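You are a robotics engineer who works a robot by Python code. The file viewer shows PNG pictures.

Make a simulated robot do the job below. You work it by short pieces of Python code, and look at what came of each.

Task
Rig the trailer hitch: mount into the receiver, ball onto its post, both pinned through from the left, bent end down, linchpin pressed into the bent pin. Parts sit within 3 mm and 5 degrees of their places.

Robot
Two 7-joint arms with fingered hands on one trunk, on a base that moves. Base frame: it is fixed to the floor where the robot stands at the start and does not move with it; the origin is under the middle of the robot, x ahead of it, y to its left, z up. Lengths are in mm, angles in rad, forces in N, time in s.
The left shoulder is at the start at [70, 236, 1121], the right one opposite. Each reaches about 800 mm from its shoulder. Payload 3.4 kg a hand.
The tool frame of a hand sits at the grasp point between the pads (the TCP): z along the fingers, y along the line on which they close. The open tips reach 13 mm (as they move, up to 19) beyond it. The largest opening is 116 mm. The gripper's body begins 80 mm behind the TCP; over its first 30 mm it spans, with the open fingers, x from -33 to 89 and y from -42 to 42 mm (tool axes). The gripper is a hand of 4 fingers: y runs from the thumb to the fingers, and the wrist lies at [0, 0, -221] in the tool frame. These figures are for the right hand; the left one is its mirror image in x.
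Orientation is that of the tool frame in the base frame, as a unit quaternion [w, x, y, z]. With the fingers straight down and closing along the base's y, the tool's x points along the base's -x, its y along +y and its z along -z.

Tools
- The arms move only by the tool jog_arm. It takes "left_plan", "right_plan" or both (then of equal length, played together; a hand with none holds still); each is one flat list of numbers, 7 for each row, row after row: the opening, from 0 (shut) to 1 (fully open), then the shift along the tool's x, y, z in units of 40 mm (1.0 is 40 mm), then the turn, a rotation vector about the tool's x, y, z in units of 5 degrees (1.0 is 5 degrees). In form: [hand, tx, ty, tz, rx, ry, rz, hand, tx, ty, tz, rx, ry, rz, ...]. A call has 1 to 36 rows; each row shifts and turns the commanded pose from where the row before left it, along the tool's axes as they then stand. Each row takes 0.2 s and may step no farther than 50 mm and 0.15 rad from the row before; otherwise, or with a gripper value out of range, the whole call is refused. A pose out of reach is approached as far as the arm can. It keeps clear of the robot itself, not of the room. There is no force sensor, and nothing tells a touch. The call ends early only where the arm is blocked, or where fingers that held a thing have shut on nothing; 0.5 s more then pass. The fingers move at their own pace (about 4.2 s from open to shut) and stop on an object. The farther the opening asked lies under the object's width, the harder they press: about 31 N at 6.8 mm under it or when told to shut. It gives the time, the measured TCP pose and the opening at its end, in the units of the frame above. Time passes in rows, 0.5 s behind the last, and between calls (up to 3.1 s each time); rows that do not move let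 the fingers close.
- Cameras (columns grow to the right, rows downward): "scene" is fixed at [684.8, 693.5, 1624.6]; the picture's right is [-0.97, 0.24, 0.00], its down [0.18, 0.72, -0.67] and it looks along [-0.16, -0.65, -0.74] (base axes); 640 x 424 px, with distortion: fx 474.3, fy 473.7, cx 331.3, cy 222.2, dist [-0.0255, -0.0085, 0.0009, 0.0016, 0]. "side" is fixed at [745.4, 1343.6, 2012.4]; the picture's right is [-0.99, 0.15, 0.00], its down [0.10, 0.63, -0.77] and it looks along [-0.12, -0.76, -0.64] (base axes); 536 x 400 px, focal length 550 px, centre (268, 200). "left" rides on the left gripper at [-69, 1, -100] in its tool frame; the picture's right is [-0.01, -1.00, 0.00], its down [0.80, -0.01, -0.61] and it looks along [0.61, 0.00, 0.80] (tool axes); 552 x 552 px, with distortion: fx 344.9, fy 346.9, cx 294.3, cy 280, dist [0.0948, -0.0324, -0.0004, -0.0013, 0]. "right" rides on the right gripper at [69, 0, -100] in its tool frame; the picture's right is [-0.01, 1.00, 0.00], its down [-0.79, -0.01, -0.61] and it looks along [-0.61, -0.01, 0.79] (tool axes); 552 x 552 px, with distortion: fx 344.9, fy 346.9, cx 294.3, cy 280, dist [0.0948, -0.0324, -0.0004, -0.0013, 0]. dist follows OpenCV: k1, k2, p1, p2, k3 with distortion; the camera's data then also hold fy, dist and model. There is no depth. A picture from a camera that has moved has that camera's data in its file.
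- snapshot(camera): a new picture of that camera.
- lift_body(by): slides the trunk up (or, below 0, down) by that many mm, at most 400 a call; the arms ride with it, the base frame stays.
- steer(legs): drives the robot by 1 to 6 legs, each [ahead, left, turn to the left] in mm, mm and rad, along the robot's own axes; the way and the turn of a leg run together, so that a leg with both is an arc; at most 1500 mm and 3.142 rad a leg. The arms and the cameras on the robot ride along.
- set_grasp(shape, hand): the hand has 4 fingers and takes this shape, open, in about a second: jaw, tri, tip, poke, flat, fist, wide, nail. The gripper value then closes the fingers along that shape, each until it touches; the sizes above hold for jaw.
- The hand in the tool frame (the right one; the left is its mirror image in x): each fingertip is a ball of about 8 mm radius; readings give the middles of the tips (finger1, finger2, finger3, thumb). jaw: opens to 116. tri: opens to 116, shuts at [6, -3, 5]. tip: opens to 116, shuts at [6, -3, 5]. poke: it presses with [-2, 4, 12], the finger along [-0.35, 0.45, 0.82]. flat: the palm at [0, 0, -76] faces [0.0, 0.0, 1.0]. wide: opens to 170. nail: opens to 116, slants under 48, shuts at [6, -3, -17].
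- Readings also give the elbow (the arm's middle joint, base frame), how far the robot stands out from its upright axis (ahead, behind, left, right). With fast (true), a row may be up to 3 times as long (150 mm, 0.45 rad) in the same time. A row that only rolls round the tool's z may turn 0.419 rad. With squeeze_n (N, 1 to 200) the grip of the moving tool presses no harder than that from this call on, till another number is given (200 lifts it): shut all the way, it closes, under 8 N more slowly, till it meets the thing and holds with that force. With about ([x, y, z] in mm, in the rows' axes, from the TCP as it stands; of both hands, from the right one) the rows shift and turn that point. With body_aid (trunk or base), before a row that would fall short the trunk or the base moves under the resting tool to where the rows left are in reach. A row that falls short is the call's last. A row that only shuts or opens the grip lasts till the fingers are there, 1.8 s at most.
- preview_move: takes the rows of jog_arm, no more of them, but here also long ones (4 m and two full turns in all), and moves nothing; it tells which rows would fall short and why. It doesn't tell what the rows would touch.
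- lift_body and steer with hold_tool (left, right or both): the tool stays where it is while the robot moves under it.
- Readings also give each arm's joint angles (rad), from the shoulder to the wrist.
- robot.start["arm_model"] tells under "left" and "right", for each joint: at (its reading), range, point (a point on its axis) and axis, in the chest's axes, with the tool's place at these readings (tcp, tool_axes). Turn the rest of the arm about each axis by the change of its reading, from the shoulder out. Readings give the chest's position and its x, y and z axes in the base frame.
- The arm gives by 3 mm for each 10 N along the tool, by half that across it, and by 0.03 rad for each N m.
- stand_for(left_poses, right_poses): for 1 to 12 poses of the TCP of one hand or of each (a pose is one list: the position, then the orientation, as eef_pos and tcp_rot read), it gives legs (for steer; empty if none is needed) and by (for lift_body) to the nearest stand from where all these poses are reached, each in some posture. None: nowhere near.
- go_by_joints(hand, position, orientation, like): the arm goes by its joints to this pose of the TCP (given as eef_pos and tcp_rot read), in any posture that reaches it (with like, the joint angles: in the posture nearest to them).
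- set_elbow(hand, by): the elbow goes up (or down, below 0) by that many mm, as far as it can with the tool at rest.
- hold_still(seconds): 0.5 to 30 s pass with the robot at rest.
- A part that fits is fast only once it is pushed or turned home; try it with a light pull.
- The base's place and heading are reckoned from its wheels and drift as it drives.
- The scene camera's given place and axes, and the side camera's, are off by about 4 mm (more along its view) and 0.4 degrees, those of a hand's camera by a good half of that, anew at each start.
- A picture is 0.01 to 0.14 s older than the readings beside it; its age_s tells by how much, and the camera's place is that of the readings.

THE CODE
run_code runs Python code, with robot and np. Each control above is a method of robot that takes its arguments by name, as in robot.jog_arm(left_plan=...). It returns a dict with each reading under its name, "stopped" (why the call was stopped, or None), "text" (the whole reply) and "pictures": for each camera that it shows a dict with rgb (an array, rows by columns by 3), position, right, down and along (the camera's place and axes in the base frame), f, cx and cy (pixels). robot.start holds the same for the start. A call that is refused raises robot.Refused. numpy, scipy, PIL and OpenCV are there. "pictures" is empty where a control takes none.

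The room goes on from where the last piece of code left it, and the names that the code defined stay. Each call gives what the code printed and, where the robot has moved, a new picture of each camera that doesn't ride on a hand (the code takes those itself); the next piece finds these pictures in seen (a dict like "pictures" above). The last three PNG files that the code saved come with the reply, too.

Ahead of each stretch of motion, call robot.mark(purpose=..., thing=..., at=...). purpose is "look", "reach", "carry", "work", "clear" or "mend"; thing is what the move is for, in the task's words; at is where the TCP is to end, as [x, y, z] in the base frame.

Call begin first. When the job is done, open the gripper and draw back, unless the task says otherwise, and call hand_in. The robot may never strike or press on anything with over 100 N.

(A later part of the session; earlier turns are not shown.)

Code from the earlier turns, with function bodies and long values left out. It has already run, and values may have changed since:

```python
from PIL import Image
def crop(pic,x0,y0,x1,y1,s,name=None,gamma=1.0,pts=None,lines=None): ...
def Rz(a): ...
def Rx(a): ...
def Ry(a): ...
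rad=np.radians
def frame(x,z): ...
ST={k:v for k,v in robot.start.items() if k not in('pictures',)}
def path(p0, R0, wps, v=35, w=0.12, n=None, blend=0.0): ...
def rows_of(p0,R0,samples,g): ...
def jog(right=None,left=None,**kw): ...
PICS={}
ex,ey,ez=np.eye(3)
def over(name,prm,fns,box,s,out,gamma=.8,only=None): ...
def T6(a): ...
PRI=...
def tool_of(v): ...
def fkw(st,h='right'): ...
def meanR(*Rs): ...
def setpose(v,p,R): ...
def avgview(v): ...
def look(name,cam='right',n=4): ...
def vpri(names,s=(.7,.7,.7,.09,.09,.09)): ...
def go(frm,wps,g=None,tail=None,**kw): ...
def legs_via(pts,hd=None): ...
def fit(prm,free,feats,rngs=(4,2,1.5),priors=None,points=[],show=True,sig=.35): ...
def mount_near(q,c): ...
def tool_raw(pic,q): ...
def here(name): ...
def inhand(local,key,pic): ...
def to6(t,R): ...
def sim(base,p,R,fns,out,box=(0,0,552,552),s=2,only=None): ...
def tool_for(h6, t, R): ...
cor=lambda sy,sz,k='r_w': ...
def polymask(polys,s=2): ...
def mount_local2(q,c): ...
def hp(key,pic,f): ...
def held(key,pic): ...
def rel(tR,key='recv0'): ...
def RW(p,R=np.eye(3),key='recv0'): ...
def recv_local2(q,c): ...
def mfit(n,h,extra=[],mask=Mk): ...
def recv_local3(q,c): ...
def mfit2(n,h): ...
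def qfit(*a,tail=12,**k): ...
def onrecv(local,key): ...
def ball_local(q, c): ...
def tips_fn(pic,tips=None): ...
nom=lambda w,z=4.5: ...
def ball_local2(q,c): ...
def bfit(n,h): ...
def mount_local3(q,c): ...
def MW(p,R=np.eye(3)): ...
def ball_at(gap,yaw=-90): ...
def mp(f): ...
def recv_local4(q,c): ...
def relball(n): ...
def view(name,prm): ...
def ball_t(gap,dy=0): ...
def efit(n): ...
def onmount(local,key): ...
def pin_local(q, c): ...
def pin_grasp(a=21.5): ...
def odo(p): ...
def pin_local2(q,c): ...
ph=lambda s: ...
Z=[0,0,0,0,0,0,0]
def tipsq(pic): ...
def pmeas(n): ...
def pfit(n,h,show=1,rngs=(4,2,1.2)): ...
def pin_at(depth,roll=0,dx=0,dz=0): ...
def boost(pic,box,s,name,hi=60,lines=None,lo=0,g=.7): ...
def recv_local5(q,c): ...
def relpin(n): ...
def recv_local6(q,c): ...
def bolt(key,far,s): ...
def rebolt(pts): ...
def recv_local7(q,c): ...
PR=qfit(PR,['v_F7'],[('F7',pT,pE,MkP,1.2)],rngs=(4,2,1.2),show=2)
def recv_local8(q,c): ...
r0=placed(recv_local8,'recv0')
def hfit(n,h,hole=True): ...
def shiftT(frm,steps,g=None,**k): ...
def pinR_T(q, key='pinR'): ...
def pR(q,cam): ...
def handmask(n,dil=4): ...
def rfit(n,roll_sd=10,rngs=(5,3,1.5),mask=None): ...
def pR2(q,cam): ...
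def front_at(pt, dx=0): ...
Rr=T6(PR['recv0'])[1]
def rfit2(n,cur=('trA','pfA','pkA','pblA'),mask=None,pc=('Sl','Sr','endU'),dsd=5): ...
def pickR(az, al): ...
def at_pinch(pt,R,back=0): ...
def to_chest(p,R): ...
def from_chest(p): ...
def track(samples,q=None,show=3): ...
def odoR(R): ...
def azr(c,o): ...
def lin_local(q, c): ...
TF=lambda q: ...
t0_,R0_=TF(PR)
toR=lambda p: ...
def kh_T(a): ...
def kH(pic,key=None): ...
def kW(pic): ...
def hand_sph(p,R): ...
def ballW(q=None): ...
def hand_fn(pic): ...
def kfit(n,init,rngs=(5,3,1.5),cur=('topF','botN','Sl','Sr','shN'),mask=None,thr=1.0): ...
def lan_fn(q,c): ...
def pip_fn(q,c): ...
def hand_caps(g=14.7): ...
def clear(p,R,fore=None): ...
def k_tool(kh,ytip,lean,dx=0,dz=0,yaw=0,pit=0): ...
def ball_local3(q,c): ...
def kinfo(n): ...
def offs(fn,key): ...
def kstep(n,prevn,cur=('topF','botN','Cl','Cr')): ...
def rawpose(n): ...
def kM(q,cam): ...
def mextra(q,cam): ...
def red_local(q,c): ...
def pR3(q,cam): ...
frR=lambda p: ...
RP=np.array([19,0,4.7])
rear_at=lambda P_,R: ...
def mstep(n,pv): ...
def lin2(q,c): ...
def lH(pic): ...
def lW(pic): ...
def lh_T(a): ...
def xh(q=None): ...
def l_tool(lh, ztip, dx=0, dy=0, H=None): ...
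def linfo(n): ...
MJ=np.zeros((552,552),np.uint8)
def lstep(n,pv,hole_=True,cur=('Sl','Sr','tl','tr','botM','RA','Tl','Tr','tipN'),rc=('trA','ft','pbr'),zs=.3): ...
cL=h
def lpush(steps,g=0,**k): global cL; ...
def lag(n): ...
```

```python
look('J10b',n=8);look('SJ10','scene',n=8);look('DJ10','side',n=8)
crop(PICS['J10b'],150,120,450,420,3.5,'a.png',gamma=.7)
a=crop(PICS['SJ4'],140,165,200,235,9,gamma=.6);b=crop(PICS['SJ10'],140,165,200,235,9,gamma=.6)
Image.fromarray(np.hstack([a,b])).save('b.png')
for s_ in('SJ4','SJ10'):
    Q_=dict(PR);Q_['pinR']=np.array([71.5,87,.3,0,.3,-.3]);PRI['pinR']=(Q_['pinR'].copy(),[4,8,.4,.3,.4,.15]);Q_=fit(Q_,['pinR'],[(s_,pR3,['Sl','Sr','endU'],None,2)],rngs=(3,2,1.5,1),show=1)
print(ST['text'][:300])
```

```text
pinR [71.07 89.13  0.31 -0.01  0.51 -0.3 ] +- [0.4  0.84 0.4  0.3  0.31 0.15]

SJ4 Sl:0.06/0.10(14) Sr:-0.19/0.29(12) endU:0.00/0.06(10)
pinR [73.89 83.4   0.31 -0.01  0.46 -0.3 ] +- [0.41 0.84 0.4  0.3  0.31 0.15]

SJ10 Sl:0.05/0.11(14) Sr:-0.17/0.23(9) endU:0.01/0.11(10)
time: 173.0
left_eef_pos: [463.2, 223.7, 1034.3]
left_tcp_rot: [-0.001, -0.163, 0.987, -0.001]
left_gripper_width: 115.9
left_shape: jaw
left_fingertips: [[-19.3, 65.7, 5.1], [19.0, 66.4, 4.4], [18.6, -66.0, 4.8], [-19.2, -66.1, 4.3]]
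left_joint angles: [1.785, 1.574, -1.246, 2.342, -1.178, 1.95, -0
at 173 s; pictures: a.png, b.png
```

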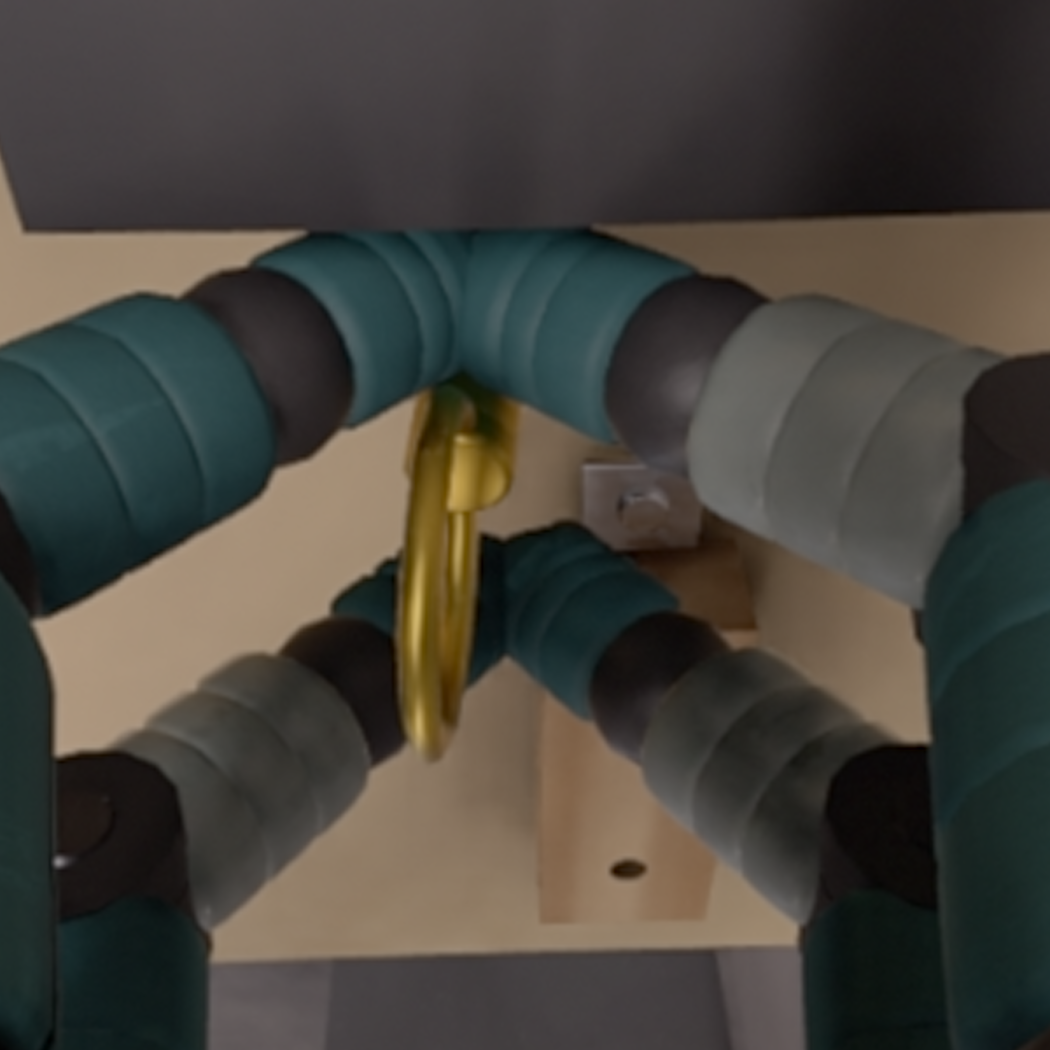

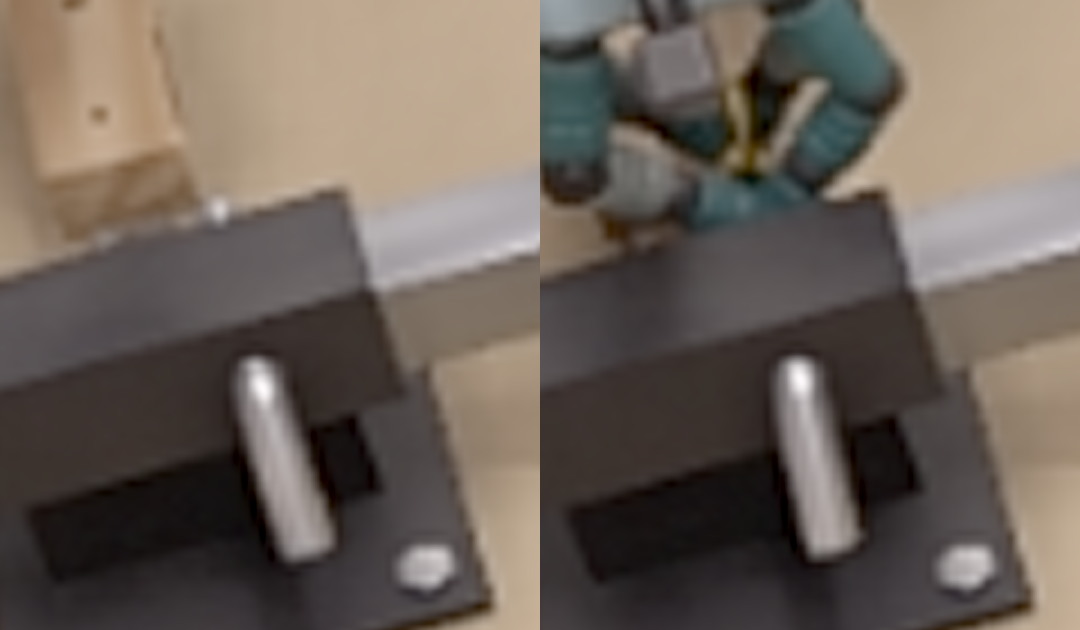

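```python
print(toR(cL[0]+cL[1]@RP)+[0,0,t0_[2]])
PR['pinR']=np.array([73.6,83.4,.39,.2,.38,-.27])
tg=rear_at(xh()+Rr@[-.6,0,17],cL[1]);d_=Rr.T@(tg[0]-cL[0]);print(d_)
robot.mark(purpose='mend',thing='linchpin',at=odo(tg[0]))
r1=rows_of(*cL,[(cL[0]+Rr@[0,0,4.5],cL[1])],0.19);c1=(cL[0]+Rr@[0,0,4.5],cL[1])
jog(np.vstack([r1,[0.19,0,0,0,0,0,0],[0.19,0,0,0,0,0,0],rows_of(*c1,path(*c1,[tg],n=3),0.19)]));cL=tg
n='J11';look(n,n=8);lag(n);look('SJ11','scene',n=8)
vpri([n],s=(1,1,1,.09,.09,.09))
PR.update(fit(PR,['v_'+n],[(n,r0,['trA','ft'],MJ,1.0)],rngs=(6,2.5,1.2),show=2))
def lP_T(q):
    t,R=pinR_T(q);a=q['linP'];o=t+R[:,0]*(q['p_L']-q['p_h']);Rk=frame(np.cross(R[:,0],R[:,1]),-R[:,1])@Rx(rad(a[1]))@Ry(rad(a[2]))@Rz(rad(a[3]));return o+Rk[:,2]*(q['p_r']+a[0]),Rk
def lP(q,cam):
    t,Rk=lP_T(q);return {k:v@Rk.T+t for k,v in lin2(q,Rk.T@(cam-t)).items()}
PR['linP']=np.array([0,0,0,5.]);print((Rr.T@lP_T(PR)[1]).round(2))
a=over(n,PR,[lP,r0,pR3],(235,100,355,340),4.5,None,gamma=.7,only=['tl','tr','botM','RA','Hl','Hr','Ro','Ri','El','Er','trA']);b=crop(PICS[n],235,100,355,340,4.5,gamma=.7)
Image.fromarray(np.hstack([a,b])).save('a.png')
def spin(s_):
    Q_=dict(PR);Q_['pinR']=np.array([72.5,87,.3,0,.3,-.3]);PRI['pinR']=(Q_['pinR'].copy(),[4,8,.4,.3,.4,.15]);return fit(Q_,['pinR'],[(s_,pR3,['Sl','Sr','endU'],None,2)],rngs=(3,2,1.5,1),show=1)['pinR']
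spin('SJ11');
```

```text
[ 37.389845   -37.5401864  838.12798632]
[-3.13909236 -1.58125632 18.21913208]
stopped: None | t 174.7 R [884.4, -220.3, 863.0] [0.046, 0.651, 0.757, -0.027] w 22.1 q [1.587, 0.668, -1.705, 1.375, -1.62, 1.517, -2.253] elb [692.7, -443.2, 1119.3] base [282.5, -179.7, 0.329] chest [286.2, -177.3, 1119.9]
lag [-0.31  0.64 -0.25] [[18.9, 20.0, 5.4], [-18.3, 19.5, 3.5], [-19.1, -19.6, 6.0], [17.7, -19.3, 5.3]]
v_J11 [-0.31 -0.13  0.15  0.02 -0.09 -0.22] +- [0.24 0.39 0.89 0.09 0.08 0.04]

J11 trA:-0.00/0.14(39) ft:0.00/0.11(9)
[[ 0.99 -0.09 -0.11]
 [ 0.09  1.    0.01]
 [ 0.11 -0.02  0.99]]
pinR [73.79 83.67  0.31 -0.01  0.5  -0.3 ] +- [0.41 0.84 0.4  0.3  0.31 0.15]

SJ11 Sl:0.04/0.12(14) Sr:-0.17/0.26(10) endU:0.00/0.09(10)
at 175 s; pictures: scene, side, a.png
```

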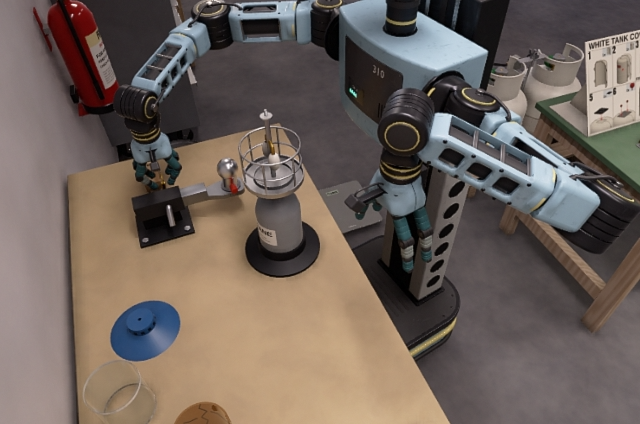

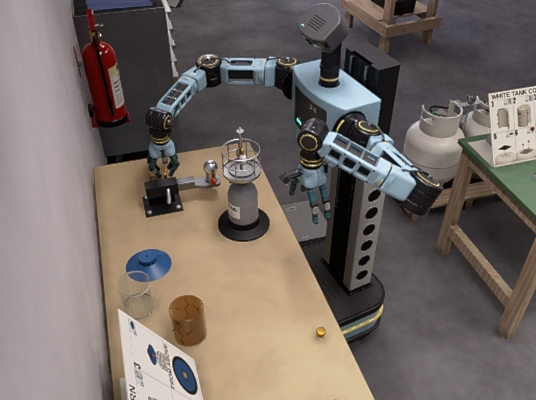

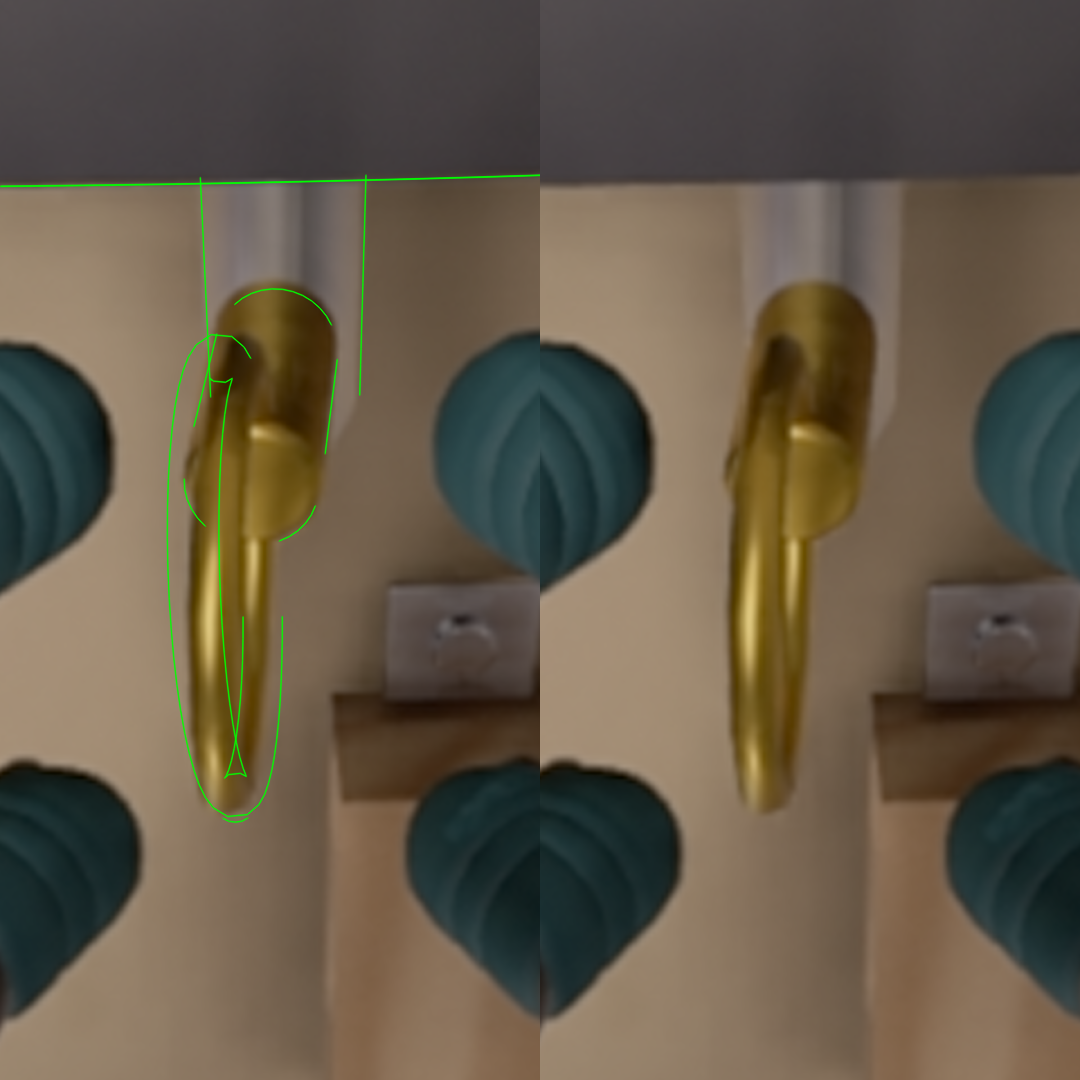

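```python
def pstep(n,cur=('tl','tr','botM','RA','Hl','Hr'),dpri=(73.7,.6),rngs=(3,2,1.2),pc=('El','Er')):
    PRI['pinR']=(np.r_[dpri[0],PR['pinR'][1],.3,0,.4,-.27],[dpri[1],6,.4,.3,.3,.15]);PRI['linP']=(np.r_[0,0,0,PR['linP'][3]],[3,.7,.5,5])
    PR.update(fit(PR,['pinR','linP'],[(n,lP,list(cur),None,1.2),(n,pR3,list(pc),MJ,1.0)],rngs=rngs))
    a=over(n,PR,[lP,r0,pR3],(235,100,355,340),4.5,None,gamma=.7,only=list(cur)+['El','Er','trA']);b=crop(PICS[n],235,100,355,340,4.5,gamma=.7)
    Image.fromarray(np.hstack([a,b])).save('a.png')
    t,R=lP_T(PR);h=here(n);print('lean',np.degrees(Rr.T@R[:,2])[:2].round(2),'head at 16 in tool',(h[1].T@(t+16*R[:,2]-h[0])).round(2))
PR['linP']=np.array([0,0,0,0.]);pstep('J11')
```

```text
pinR [73.35 84.49 -0.05  0.01  0.35 -0.3 ] +- [0.18 0.53 0.32 0.2  0.19 0.15]
linP [-0.66  0.46  0.01 -1.96] +- [0.51 0.49 0.5  1.01]

J11 tl:0.17/0.62(2) tr:0.25/0.22(6) botM:-0.09/0.21(12) RA:0.07/0.11(5) Hl:0.18/0.61(7) Hr:-0.03/0.17(10)
J11 El:0.08/0.13(8) Er:-0.05/0.09(9)
lean [-5.49 -0.51] head at 16 in tool [19.04 -0.65  6.77]
at 175 s; pictures: a.png
```

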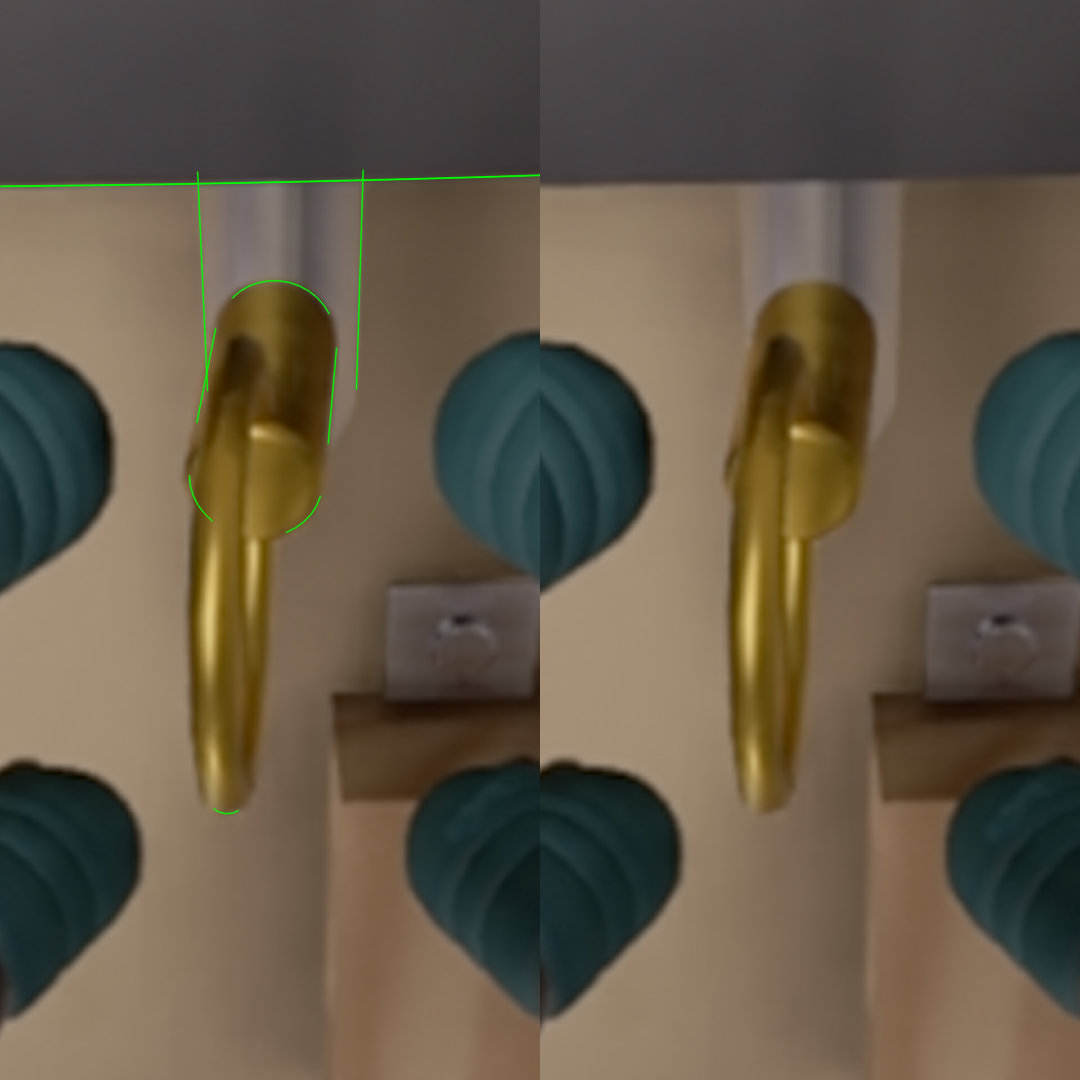

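```python
r1=rows_of(*cL,[(cL[0]+Rr@[2.0,0,-1.5],cL[1])],0.15);cL=(cL[0]+Rr@[2.0,0,-1.5],cL[1])
jog(np.vstack([r1,Z]),squeeze_n=12)
n='J12';look(n,n=8);lag(n);look('S'+n,'scene',n=8);vpri([n],s=(1,1,.7,.09,.09,.09))
PR.update(fit(PR,['v_'+n],[(n,r0,['trA','ft'],MJ,1.0)],rngs=(6,2.5,1.2),show=2))
sp=spin('S'+n);PR['pinR'][1]=sp[1]+.5
pstep(n,cur=('tl','tr','botM','RA'),dpri=(sp[0]-.3,.6))
```

```text
stopped: None | t 176.6 R [886.0, -220.7, 861.4] [0.048, 0.651, 0.757, -0.029] w 6.4 q [1.583, 0.661, -1.707, 1.361, -1.621, 1.513, -2.258] elb [695.3, -440.2, 1120.2] base [282.5, -179.7, 0.329] chest [286.5, -177.3, 1119.9]
lag [ 0.74  0.36 -0.31] [[19.3, 7.1, 4.3], [-18.9, 6.0, 3.8], [-18.7, -3.9, 3.9], [17.9, -14.4, 3.6]]
v_J12 [-0.86  0.09  0.11  0.02 -0.07 -0.17] +- [0.2  0.3  0.65 0.09 0.08 0.04]

J12 trA:-0.00/0.15(39) ft:0.00/0.07(9)
pinR [73.78 83.63  0.31 -0.01  0.51 -0.3 ] +- [0.41 0.84 0.4  0.3  0.31 0.15]

SJ12 Sl:0.05/0.13(14) Sr:-0.18/0.26(10) endU:0.00/0.08(10)
pinR [72.99 84.06 -0.19  0.07  0.36 -0.33] +- [0.23 0.57 0.34 0.2  0.2  0.15]
linP [ 0.09  0.34 -0.   -3.44] +- [0.6  0.58 0.5  1.19]

J12 tl:-0.79/0.55(4) tr:0.21/0.10(5) botM:-0.06/0.12(12) RA:0.09/0.15(5)
J12 El:0.25/0.29(7) Er:-0.14/0.13(9)
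lean [-5.93 -0.53] head at 16 in tool [19.14 -3.34  4.48]
at 177 s; pictures: scene, side, a.png
```

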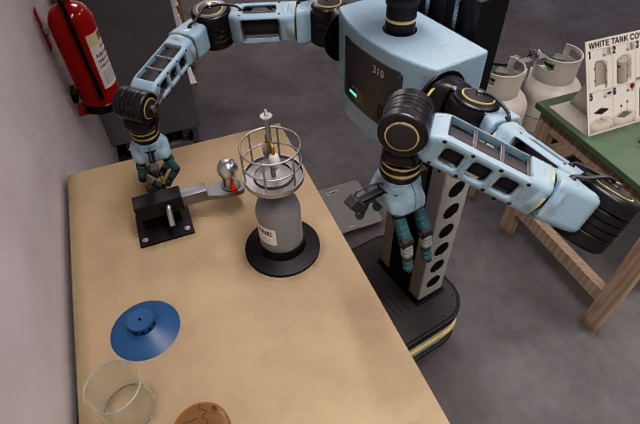

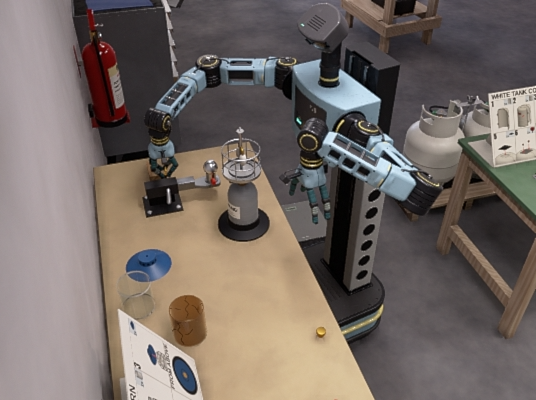

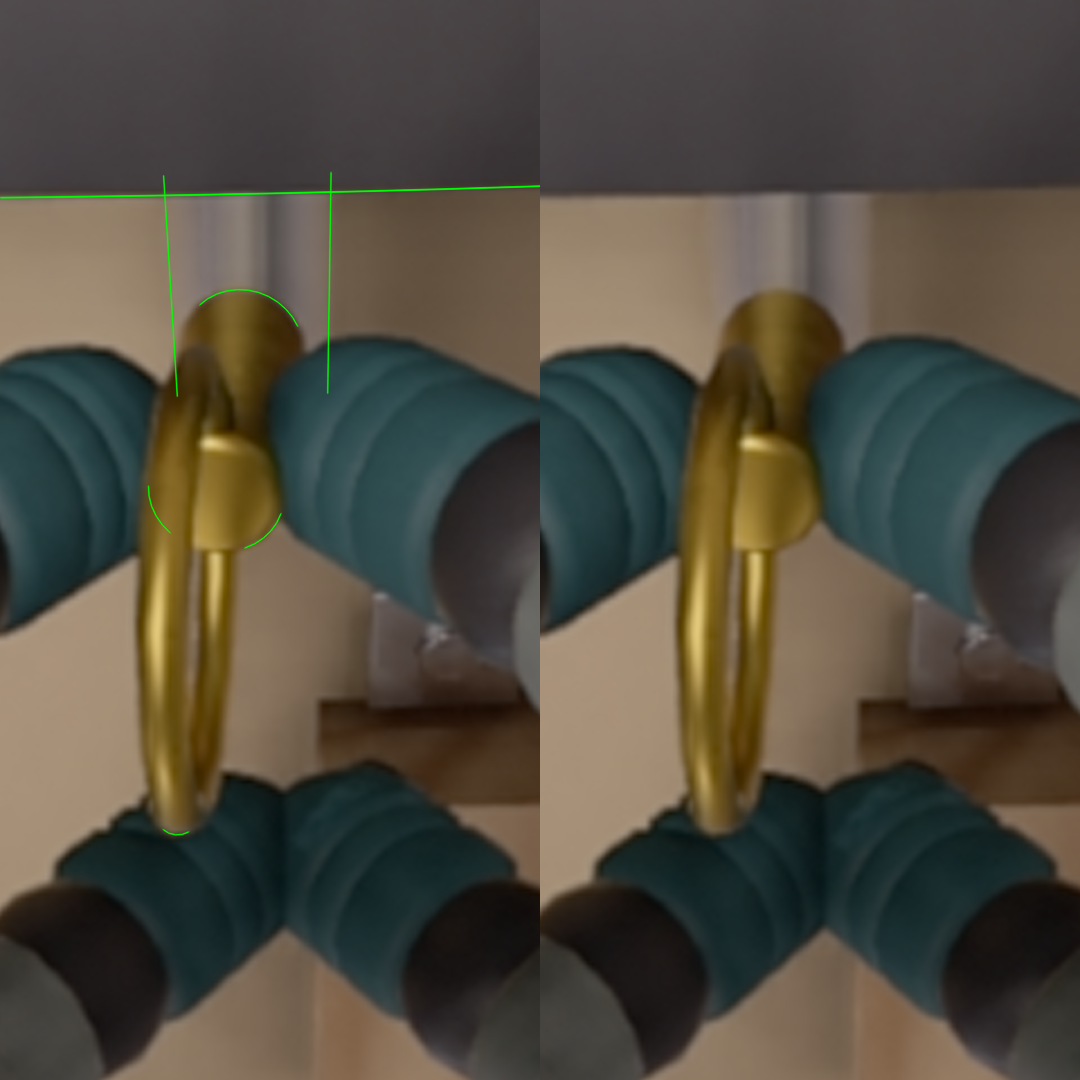

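```python
def fstep(n,cur=('tl','tr','botM','RA')):
    look(n,n=8);lag(n);look('S'+n,'scene',n=8);vpri([n],s=(1,1,.7,.09,.09,.09))
    PR.update(fit(PR,['v_'+n],[(n,r0,['trA','ft'],MJ,1.0)],rngs=(6,2.5,1.2),show=2))
    sp=spin('S'+n);PR['pinR'][:2]=sp[:2]+[-.6,.5]
    pstep(n,cur=cur,dpri=(sp[0]-.5,.6),rngs=(5,2.5,1.2))
lpush([[1.2,.5,0],[2.4,1.0,0]])
fstep('J13')
```

```text
stopped: None | t 177.4 R [887.7, -220.6, 861.1] [0.048, 0.651, 0.757, -0.029] w 5.9 q [1.581, 0.653, -1.705, 1.347, -1.62, 1.515, -2.264] elb [695.3, -441.3, 1117.4] base [282.4, -179.8, 0.329] chest [286.1, -177.6, 1119.9]
lag [-1.47 -0.5  -0.84] [[19.3, 6.3, 5.8], [-18.9, 6.0, 3.8], [-18.7, -3.9, 3.9], [17.9, -14.4, 3.6]]
v_J13 [-0.3   0.56 -0.08  0.02 -0.09 -0.21] +- [0.2  0.31 0.65 0.09 0.08 0.04]

J13 trA:-0.00/0.13(40) ft:-0.00/0.09(9)
pinR [73.78 83.65  0.31 -0.01  0.5  -0.3 ] +- [0.41 0.84 0.4  0.3  0.31 0.15]

SJ13 Sl:0.04/0.12(14) Sr:-0.16/0.24(10) endU:0.00/0.09(10)
pinR [73.42 85.77  0.1  -0.14  0.15 -0.29] +- [0.28 0.56 0.36 0.21 0.2  0.15]
linP [-1.83  0.16  0.01 -7.63] +- [0.67 0.59 0.5  2.07]

J13 tl:-0.18/0.24(3) tr:0.07/0.09(5) botM:-0.06/0.20(12) RA:0.50/0.56(2)
J13 El:0.24/0.00(2) Er:-0.16/0.16(8)
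lean [-4.21 -0.05] head at 16 in tool [18.48 -3.74  5.35]
at 177 s; pictures: scene, side, a.png
```

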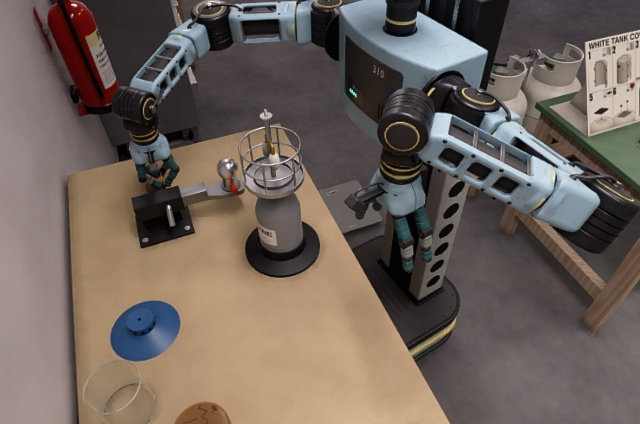

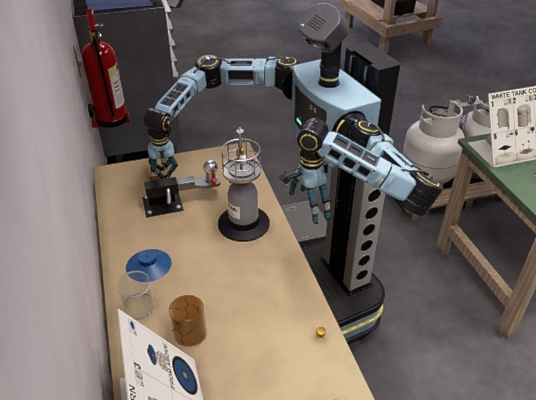

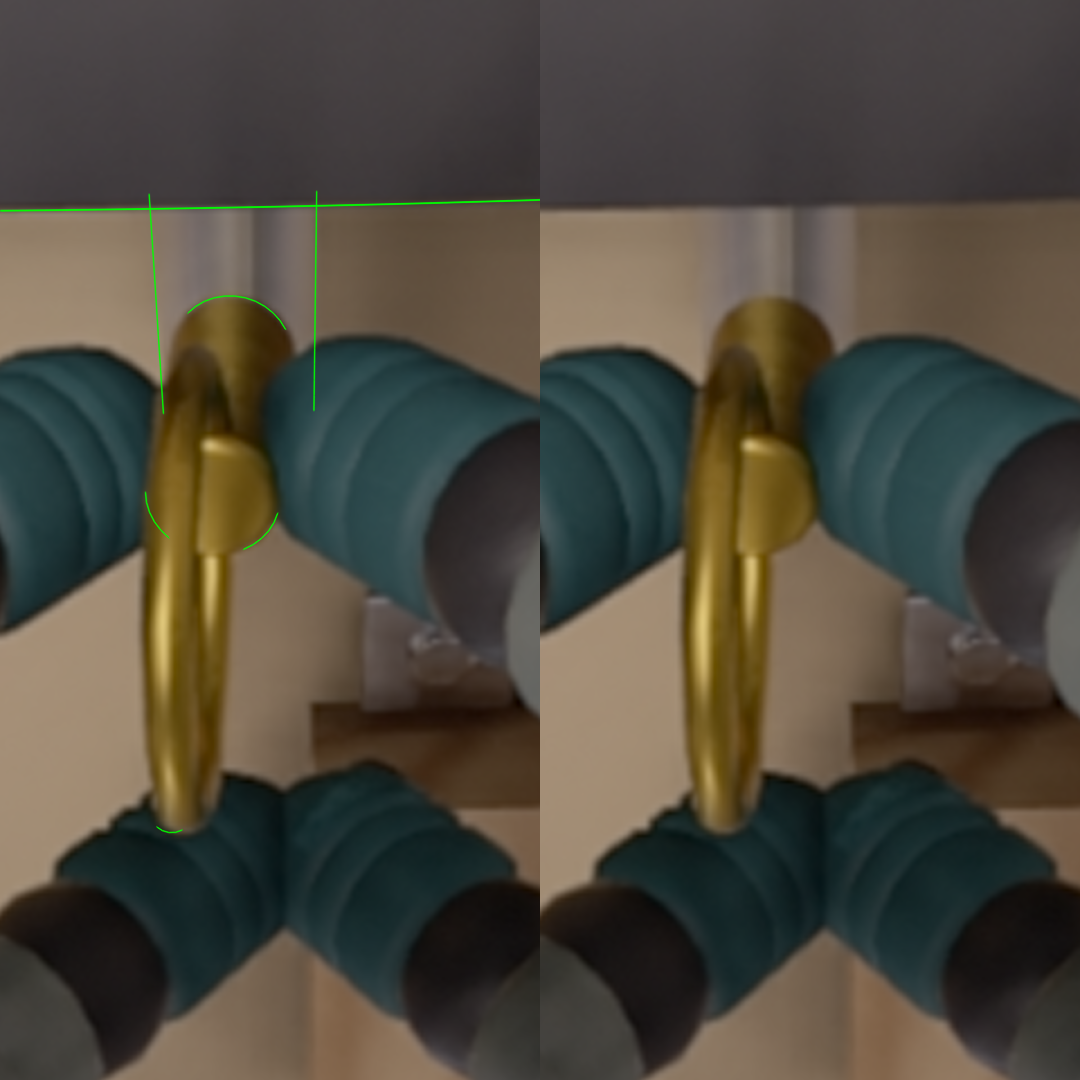

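```python
lpush([[1.25,.35,0],[2.5,.7,0]])
fstep('J14')
a=crop(PICS['SJ13'],155,195,195,235,14,gamma=.6);b=crop(PICS['SJ14'],155,195,195,235,14,gamma=.6)
Image.fromarray(np.hstack([a,b])).save('b.png')
```

```text
stopped: None | t 178.3 R [890.5, -219.9, 861.1] [0.047, 0.651, 0.757, -0.029] w 6.1 q [1.581, 0.644, -1.703, 1.328, -1.618, 1.517, -2.276] elb [692.3, -438.0, 1120.3] base [282.4, -179.7, 0.329] chest [285.8, -177.5, 1119.9]
lag [-0.58 -0.75 -0.75] [[19.3, 6.3, 5.8], [-18.9, 6.0, 3.8], [-18.7, -3.9, 3.9], [17.9, -14.4, 3.6]]
v_J14 [-1.11  0.4   0.09  0.02 -0.07 -0.15] +- [0.22 0.31 0.65 0.09 0.08 0.04]

J14 trA:-0.00/0.11(40) ft:0.00/0.07(9)
pinR [73.31 87.65  0.31 -0.    0.32 -0.3 ] +- [0.41 0.82 0.4  0.3  0.3  0.15]

SJ14 Sl:0.06/0.08(14) Sr:-0.12/0.20(12) endU:0.00/0.08(10)
pinR [73.04 85.98  0.29  0.18  0.6  -0.26] +- [0.28 0.6  0.38 0.21 0.21 0.15]
linP [-1.86  0.18 -0.02 -7.7 ] +- [0.67 0.63 0.5  1.64]

J14 tl:-0.07/0.24(3) tr:-1.12/0.00(1) botM:-0.15/0.65(9) RA:-0.04/0.10(3)
J14 El:0.00/0.41(7) Er:-0.76/0.15(2)
lean [-4.04  0.1 ] head at 16 in tool [18.49 -5.44  5.4 ]
at 178 s; pictures: scene, side, a.png, b.png
```

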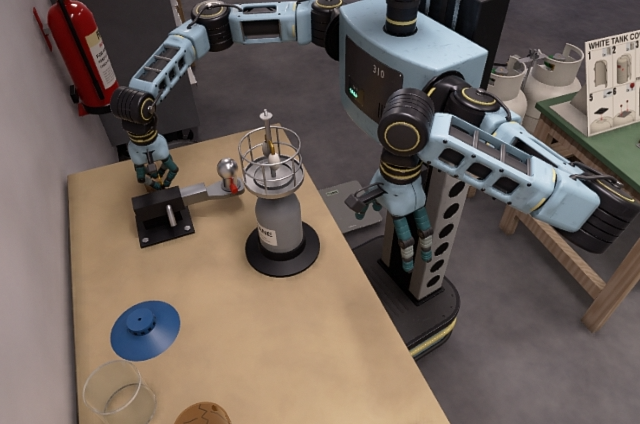

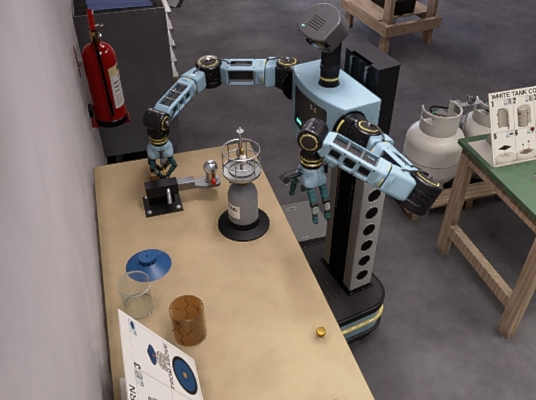

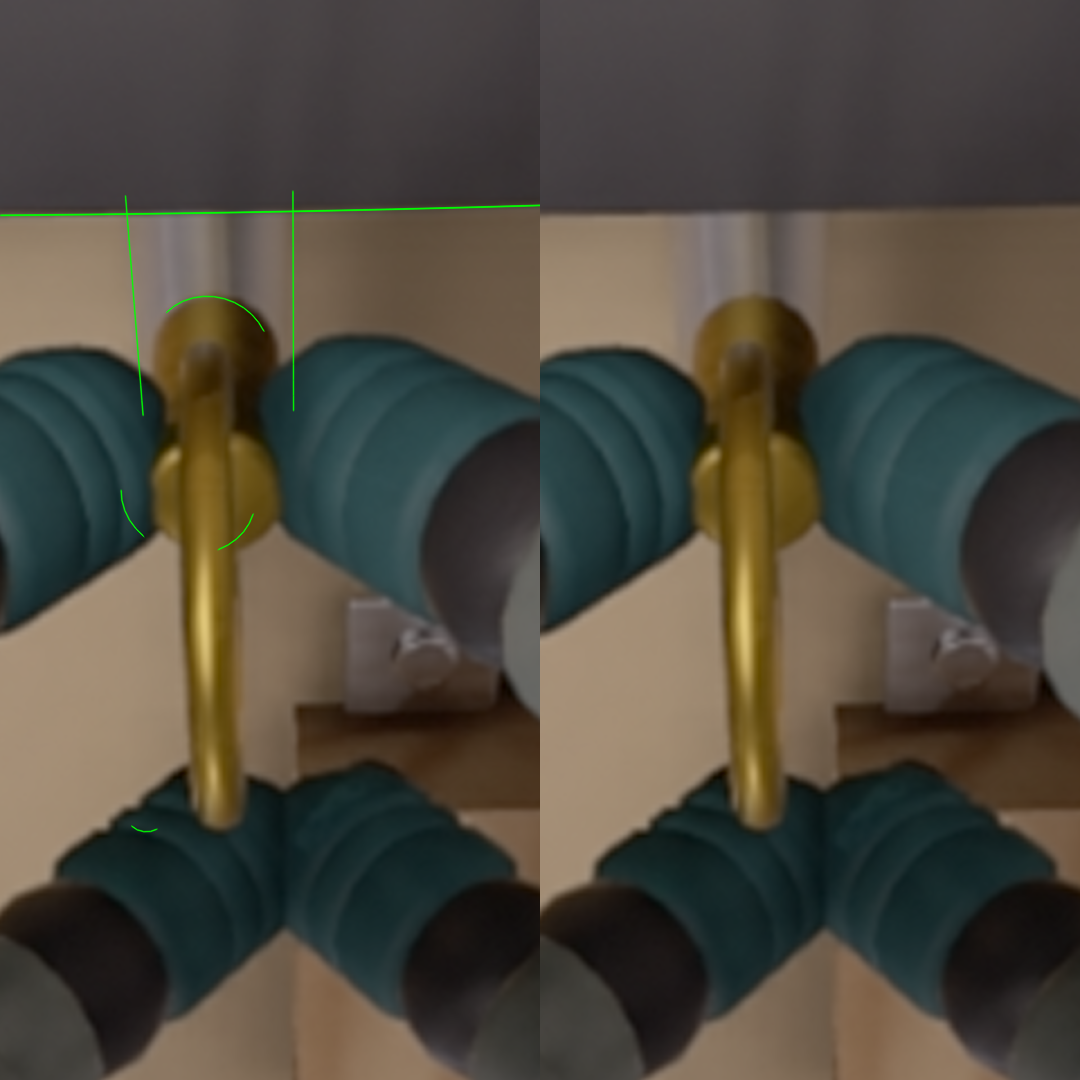

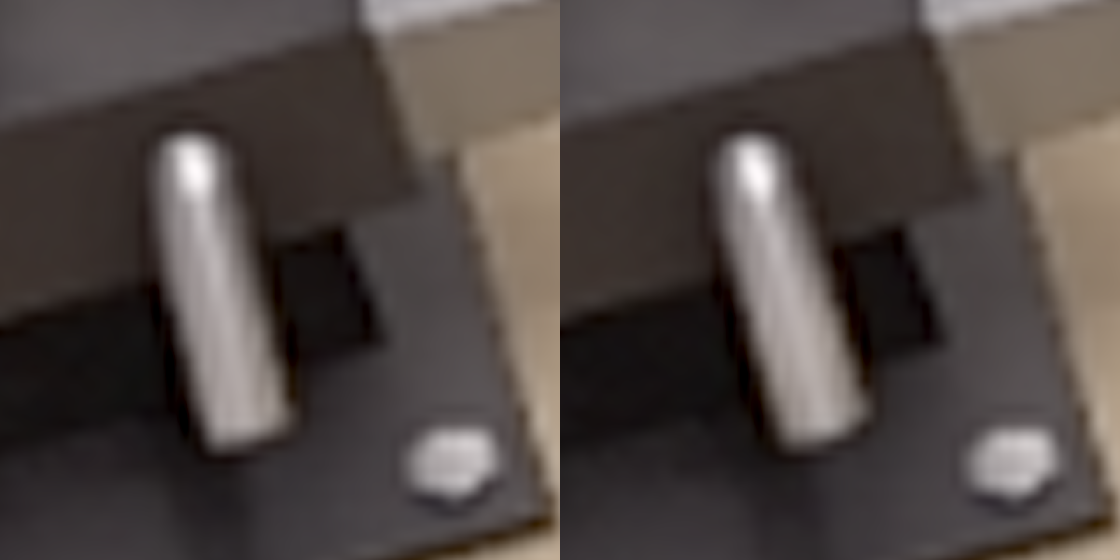

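```python
def lF_T(q):
    a=q['linF'];t0,R0=T6(q['recv0']);return t0+R0@np.array(a[:3]),R0@Ry(rad(a[3]))@Rx(rad(-a[4]))@Rz(rad(a[5]))
def lF(q,cam):
    t,Rk=lF_T(q);c=Rk.T@(cam-t);C=lin2(q,c)
    cen=np.array([0,0,q['l_rz']]);an=rad(np.linspace(20,125,22))[:,None];P_=cen+q['l_R']*(np.cos(an)*ey+np.sin(an)*ez);tg=-np.sin(an)*ey+np.cos(an)*ez
    nn=np.cross(tg,c-P_);nn/=np.linalg.norm(nn,axis=1)[:,None];C['Ua']=P_+1.5*nn;C['Ub']=P_-1.5*nn
    return {k:v@Rk.T+t for k,v in C.items()}
def ffit(n,lean0,depth,cur=('tl','tr','botM','RA','Ua','Ub'),rngs=(5,3,2,1.2),dsd=.7):
    PR['linF']=np.array([35.5+6.3*rad(lean0),20.91-depth+PR['p_h'],6.1,lean0,0,0]);PRI['linF']=(PR['linF'].copy(),[1,dsd,2,4,2,5])
    PR.update(fit(PR,['linF'],[(n,lF,list(cur),None,1.2)],rngs=rngs))
    return over(n,PR,[lF,r0],(250,120,340,320),4.5,None,gamma=.7,only=list(cur)+['trA'])
ims=[ffit('J11',-6,73.3),ffit('J12',-6,73.3),ffit('J13',-3.5,73.3),ffit('J14',1.5,72.8)]
Image.fromarray(np.hstack(ims)).save('a.png')
```

```text
linF [ 34.72 -38.18   7.12  -5.52   1.14   0.95] +- [0.06 0.28 0.65 0.1  0.63 0.21]

J11 tl:-0.49/0.42(5) tr:0.45/0.31(6) botM:-0.08/0.15(12) RA:0.41/0.49(5) Ua:-0.15/0.44(15) Ub:0.20/0.44(19)
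linF [ 34.82 -39.17   4.56  -6.61  -1.79  -0.19] +- [0.06 0.25 0.59 0.12 0.62 0.19]

J12 tl:-0.23/0.74(4) tr:0.34/0.10(5) botM:-0.04/0.14(12) RA:0.06/0.26(5) Ua:0.07/0.22(20) Ub:0.02/0.50(15)
linF [ 34.66 -37.16   8.51  -2.71   4.17  -4.55] +- [0.06 0.28 0.63 0.1  0.58 0.21]

J13 tl:-0.03/0.36(3) tr:-0.23/0.40(4) botM:-0.03/0.14(12) RA:0.02/0.33(4) Ua:-0.14/0.51(15) Ub:0.21/0.25(16)
linF [ 35.91 -38.83   3.76  -0.12  -0.14   0.4 ] +- [0.06 0.3  0.7  0.09 0.69 0.19]

J14 tl:-0.09/0.55(5) tr:0.11/0.33(6) botM:-0.04/0.16(12) RA:0.16/0.19(5) Ua:-0.06/0.28(22) Ub:0.13/0.66(15)
at 178 s; pictures: a.png
```

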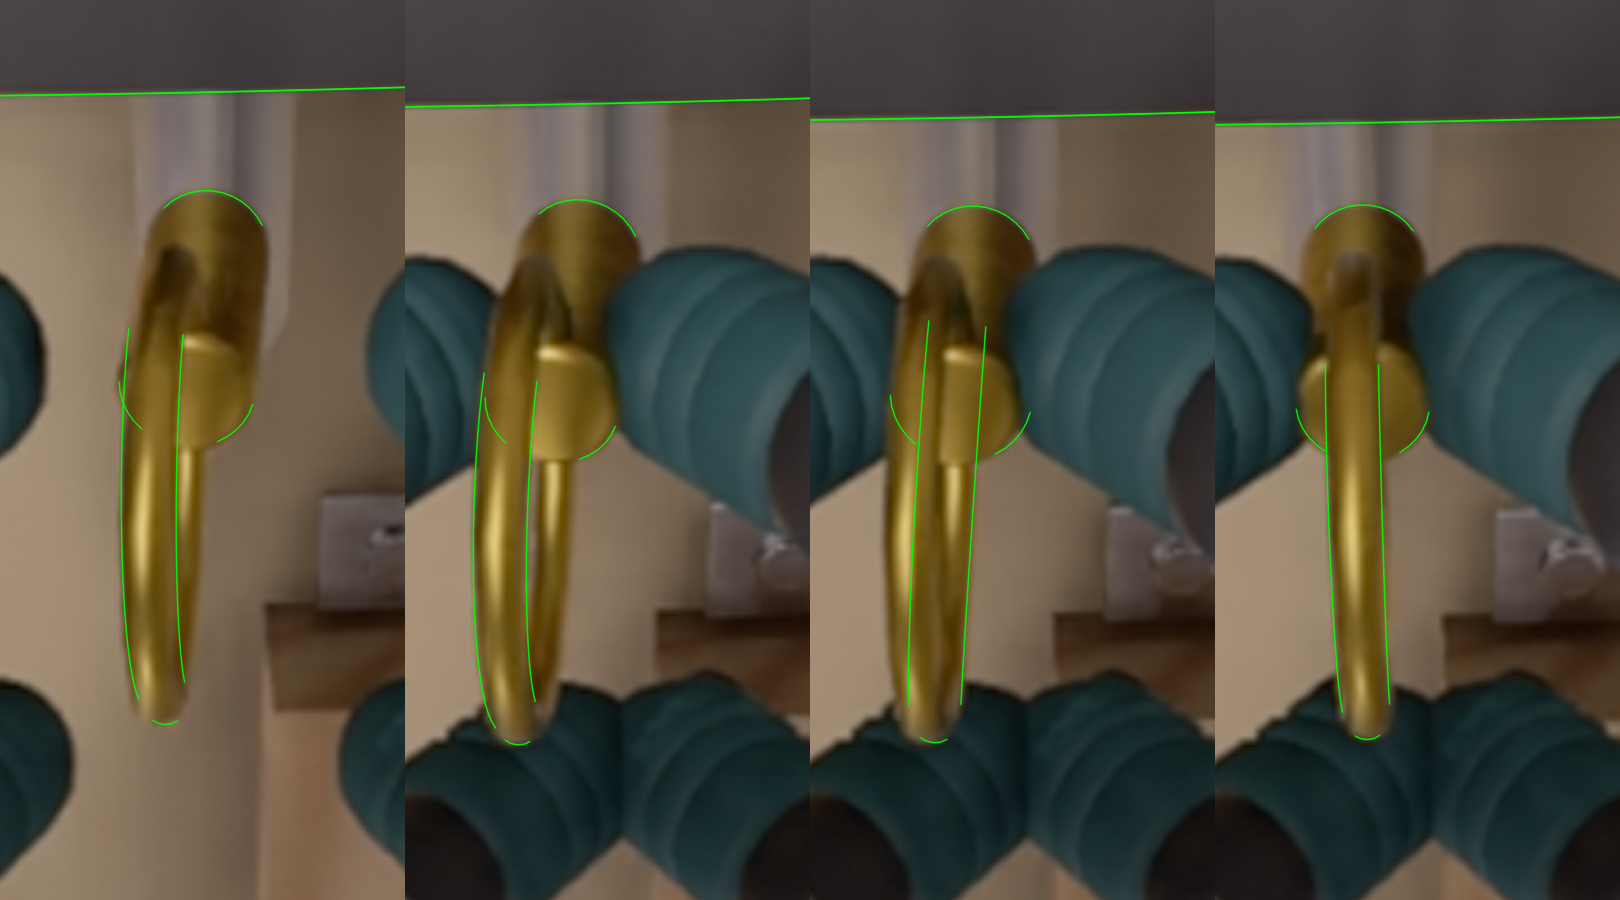

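```python
robot.mark(purpose='work',thing='linchpin',at=odo(cL[0]+Rr@[.6,1.3,1.3]))
lpush([[.3,.65,0],[.6,1.3,.4],[.6,1.3,1.3]])
def fstep(n):
    look(n,n=8);lag(n);look('S'+n,'scene',n=8);vpri([n],s=(1,1,.7,.09,.09,.09))
    PR.update(fit(PR,['v_'+n],[(n,r0,['trA','ft'],MJ,1.0)],rngs=(6,2.5,1.2),show=2))
    sp=spin('S'+n);PR['pinR'][:2]=sp[:2]+[-.4,.5]
    a=ffit(n,sp[1]-88,sp[0]-.4);b=crop(PICS[n],250,120,340,320,4.5,gamma=.7);Image.fromarray(np.hstack([a,b])).save('a.png')
fstep('J15')
```

```text
stopped: None | t 179.0 R [891.0, -217.8, 860.9] [0.047, 0.651, 0.757, -0.029] w 6.0 q [1.58, 0.637, -1.703, 1.319, -1.618, 1.517, -2.278] elb [694.5, -435.3, 1117.0] base [282.5, -179.7, 0.329] chest [285.9, -177.6, 1119.9]
lag [-0.38 -0.33 -1.63] [[19.3, 6.3, 5.8], [-18.9, 6.0, 3.8], [-18.7, -3.9, 3.9], [17.9, -14.4, 3.6]]
v_J15 [-0.65  0.03  0.1   0.01 -0.07 -0.17] +- [0.22 0.32 0.65 0.09 0.08 0.04]

J15 trA:-0.00/0.12(40) ft:-0.00/0.05(9)
pinR [72.3  92.87  0.31  0.01  0.31 -0.3 ] +- [0.4  0.83 0.4  0.3  0.3  0.15]

SJ15 Sl:0.06/0.07(14) Sr:-0.17/0.31(13) endU:-0.00/0.06(10)
linF [ 36.31 -37.85   4.37   3.93   0.84  -0.02] +- [0.07 0.36 0.83 0.11 0.8  0.2 ]

J15 tl:-0.01/0.43(4) tr:-0.18/0.59(4) botM:-0.00/0.15(12) RA:0.01/0.13(5) Ua:-0.29/0.55(9) Ub:-0.06/0.53(18)
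at 179 s; pictures: scene, side, a.png
```

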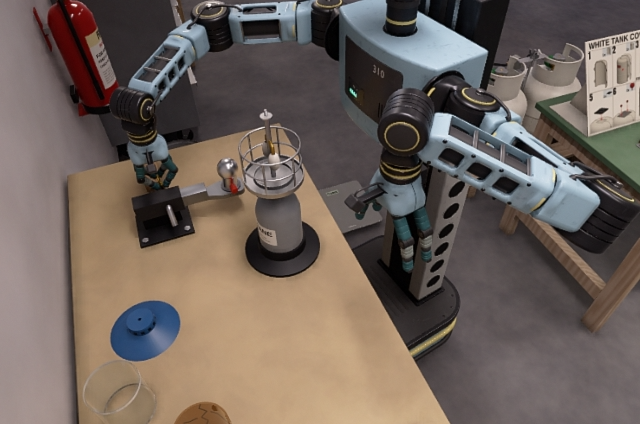

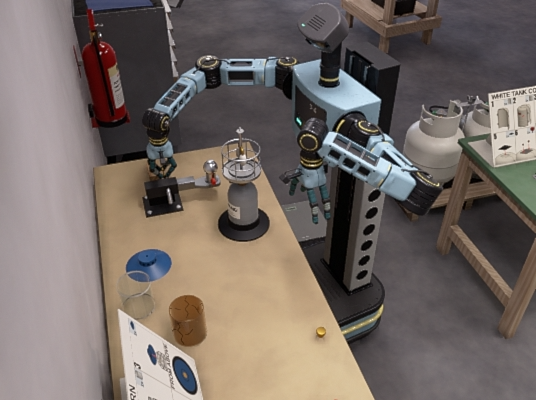

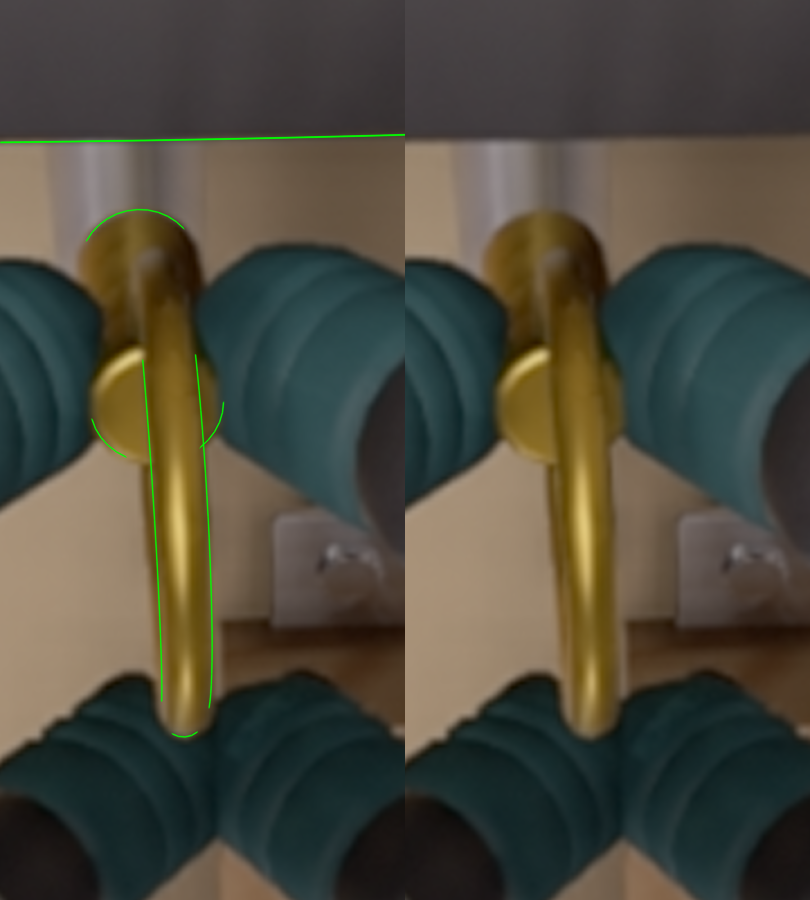

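```python
lpush([[-.8,0,-1.1],[-1.6,0,-2.2]])
fstep('J16')
```

```text
stopped: None | t 179.8 R [890.3, -217.2, 859.9] [0.046, 0.651, 0.757, -0.027] w 6.1 q [1.58, 0.639, -1.703, 1.326, -1.62, 1.515, -2.272] elb [691.7, -438.2, 1116.8] base [282.5, -179.7, 0.329] chest [285.8, -177.4, 1119.9]
lag [ 0.98  0.45 -0.03] [[19.3, 6.3, 5.8], [-18.9, 6.0, 3.8], [-18.7, -3.9, 3.9], [18.5, -13.4, 3.5]]
v_J16 [-0.98 -0.44  0.27  0.02 -0.07 -0.16] +- [0.22 0.32 0.65 0.09 0.08 0.04]

J16 trA:0.00/0.13(40) ft:-0.00/0.07(9)
pinR [71.39 91.59  0.31  0.01  0.11 -0.3 ] +- [0.4  0.85 0.4  0.3  0.3  0.15]

SJ16 Sl:0.11/0.08(14) Sr:-0.16/0.26(12) endU:-0.01/0.05(10)
linF [ 36.24 -36.73   5.38   2.51   1.41  -0.5 ] +- [0.06 0.29 0.67 0.09 0.65 0.17]

J16 tl:-0.01/0.45(4) tr:0.32/0.61(5) botM:-0.04/0.19(12) RA:0.15/0.39(5) Ua:-0.18/0.45(17) Ub:0.11/0.56(18)
at 180 s; pictures: scene, side, a.png
```

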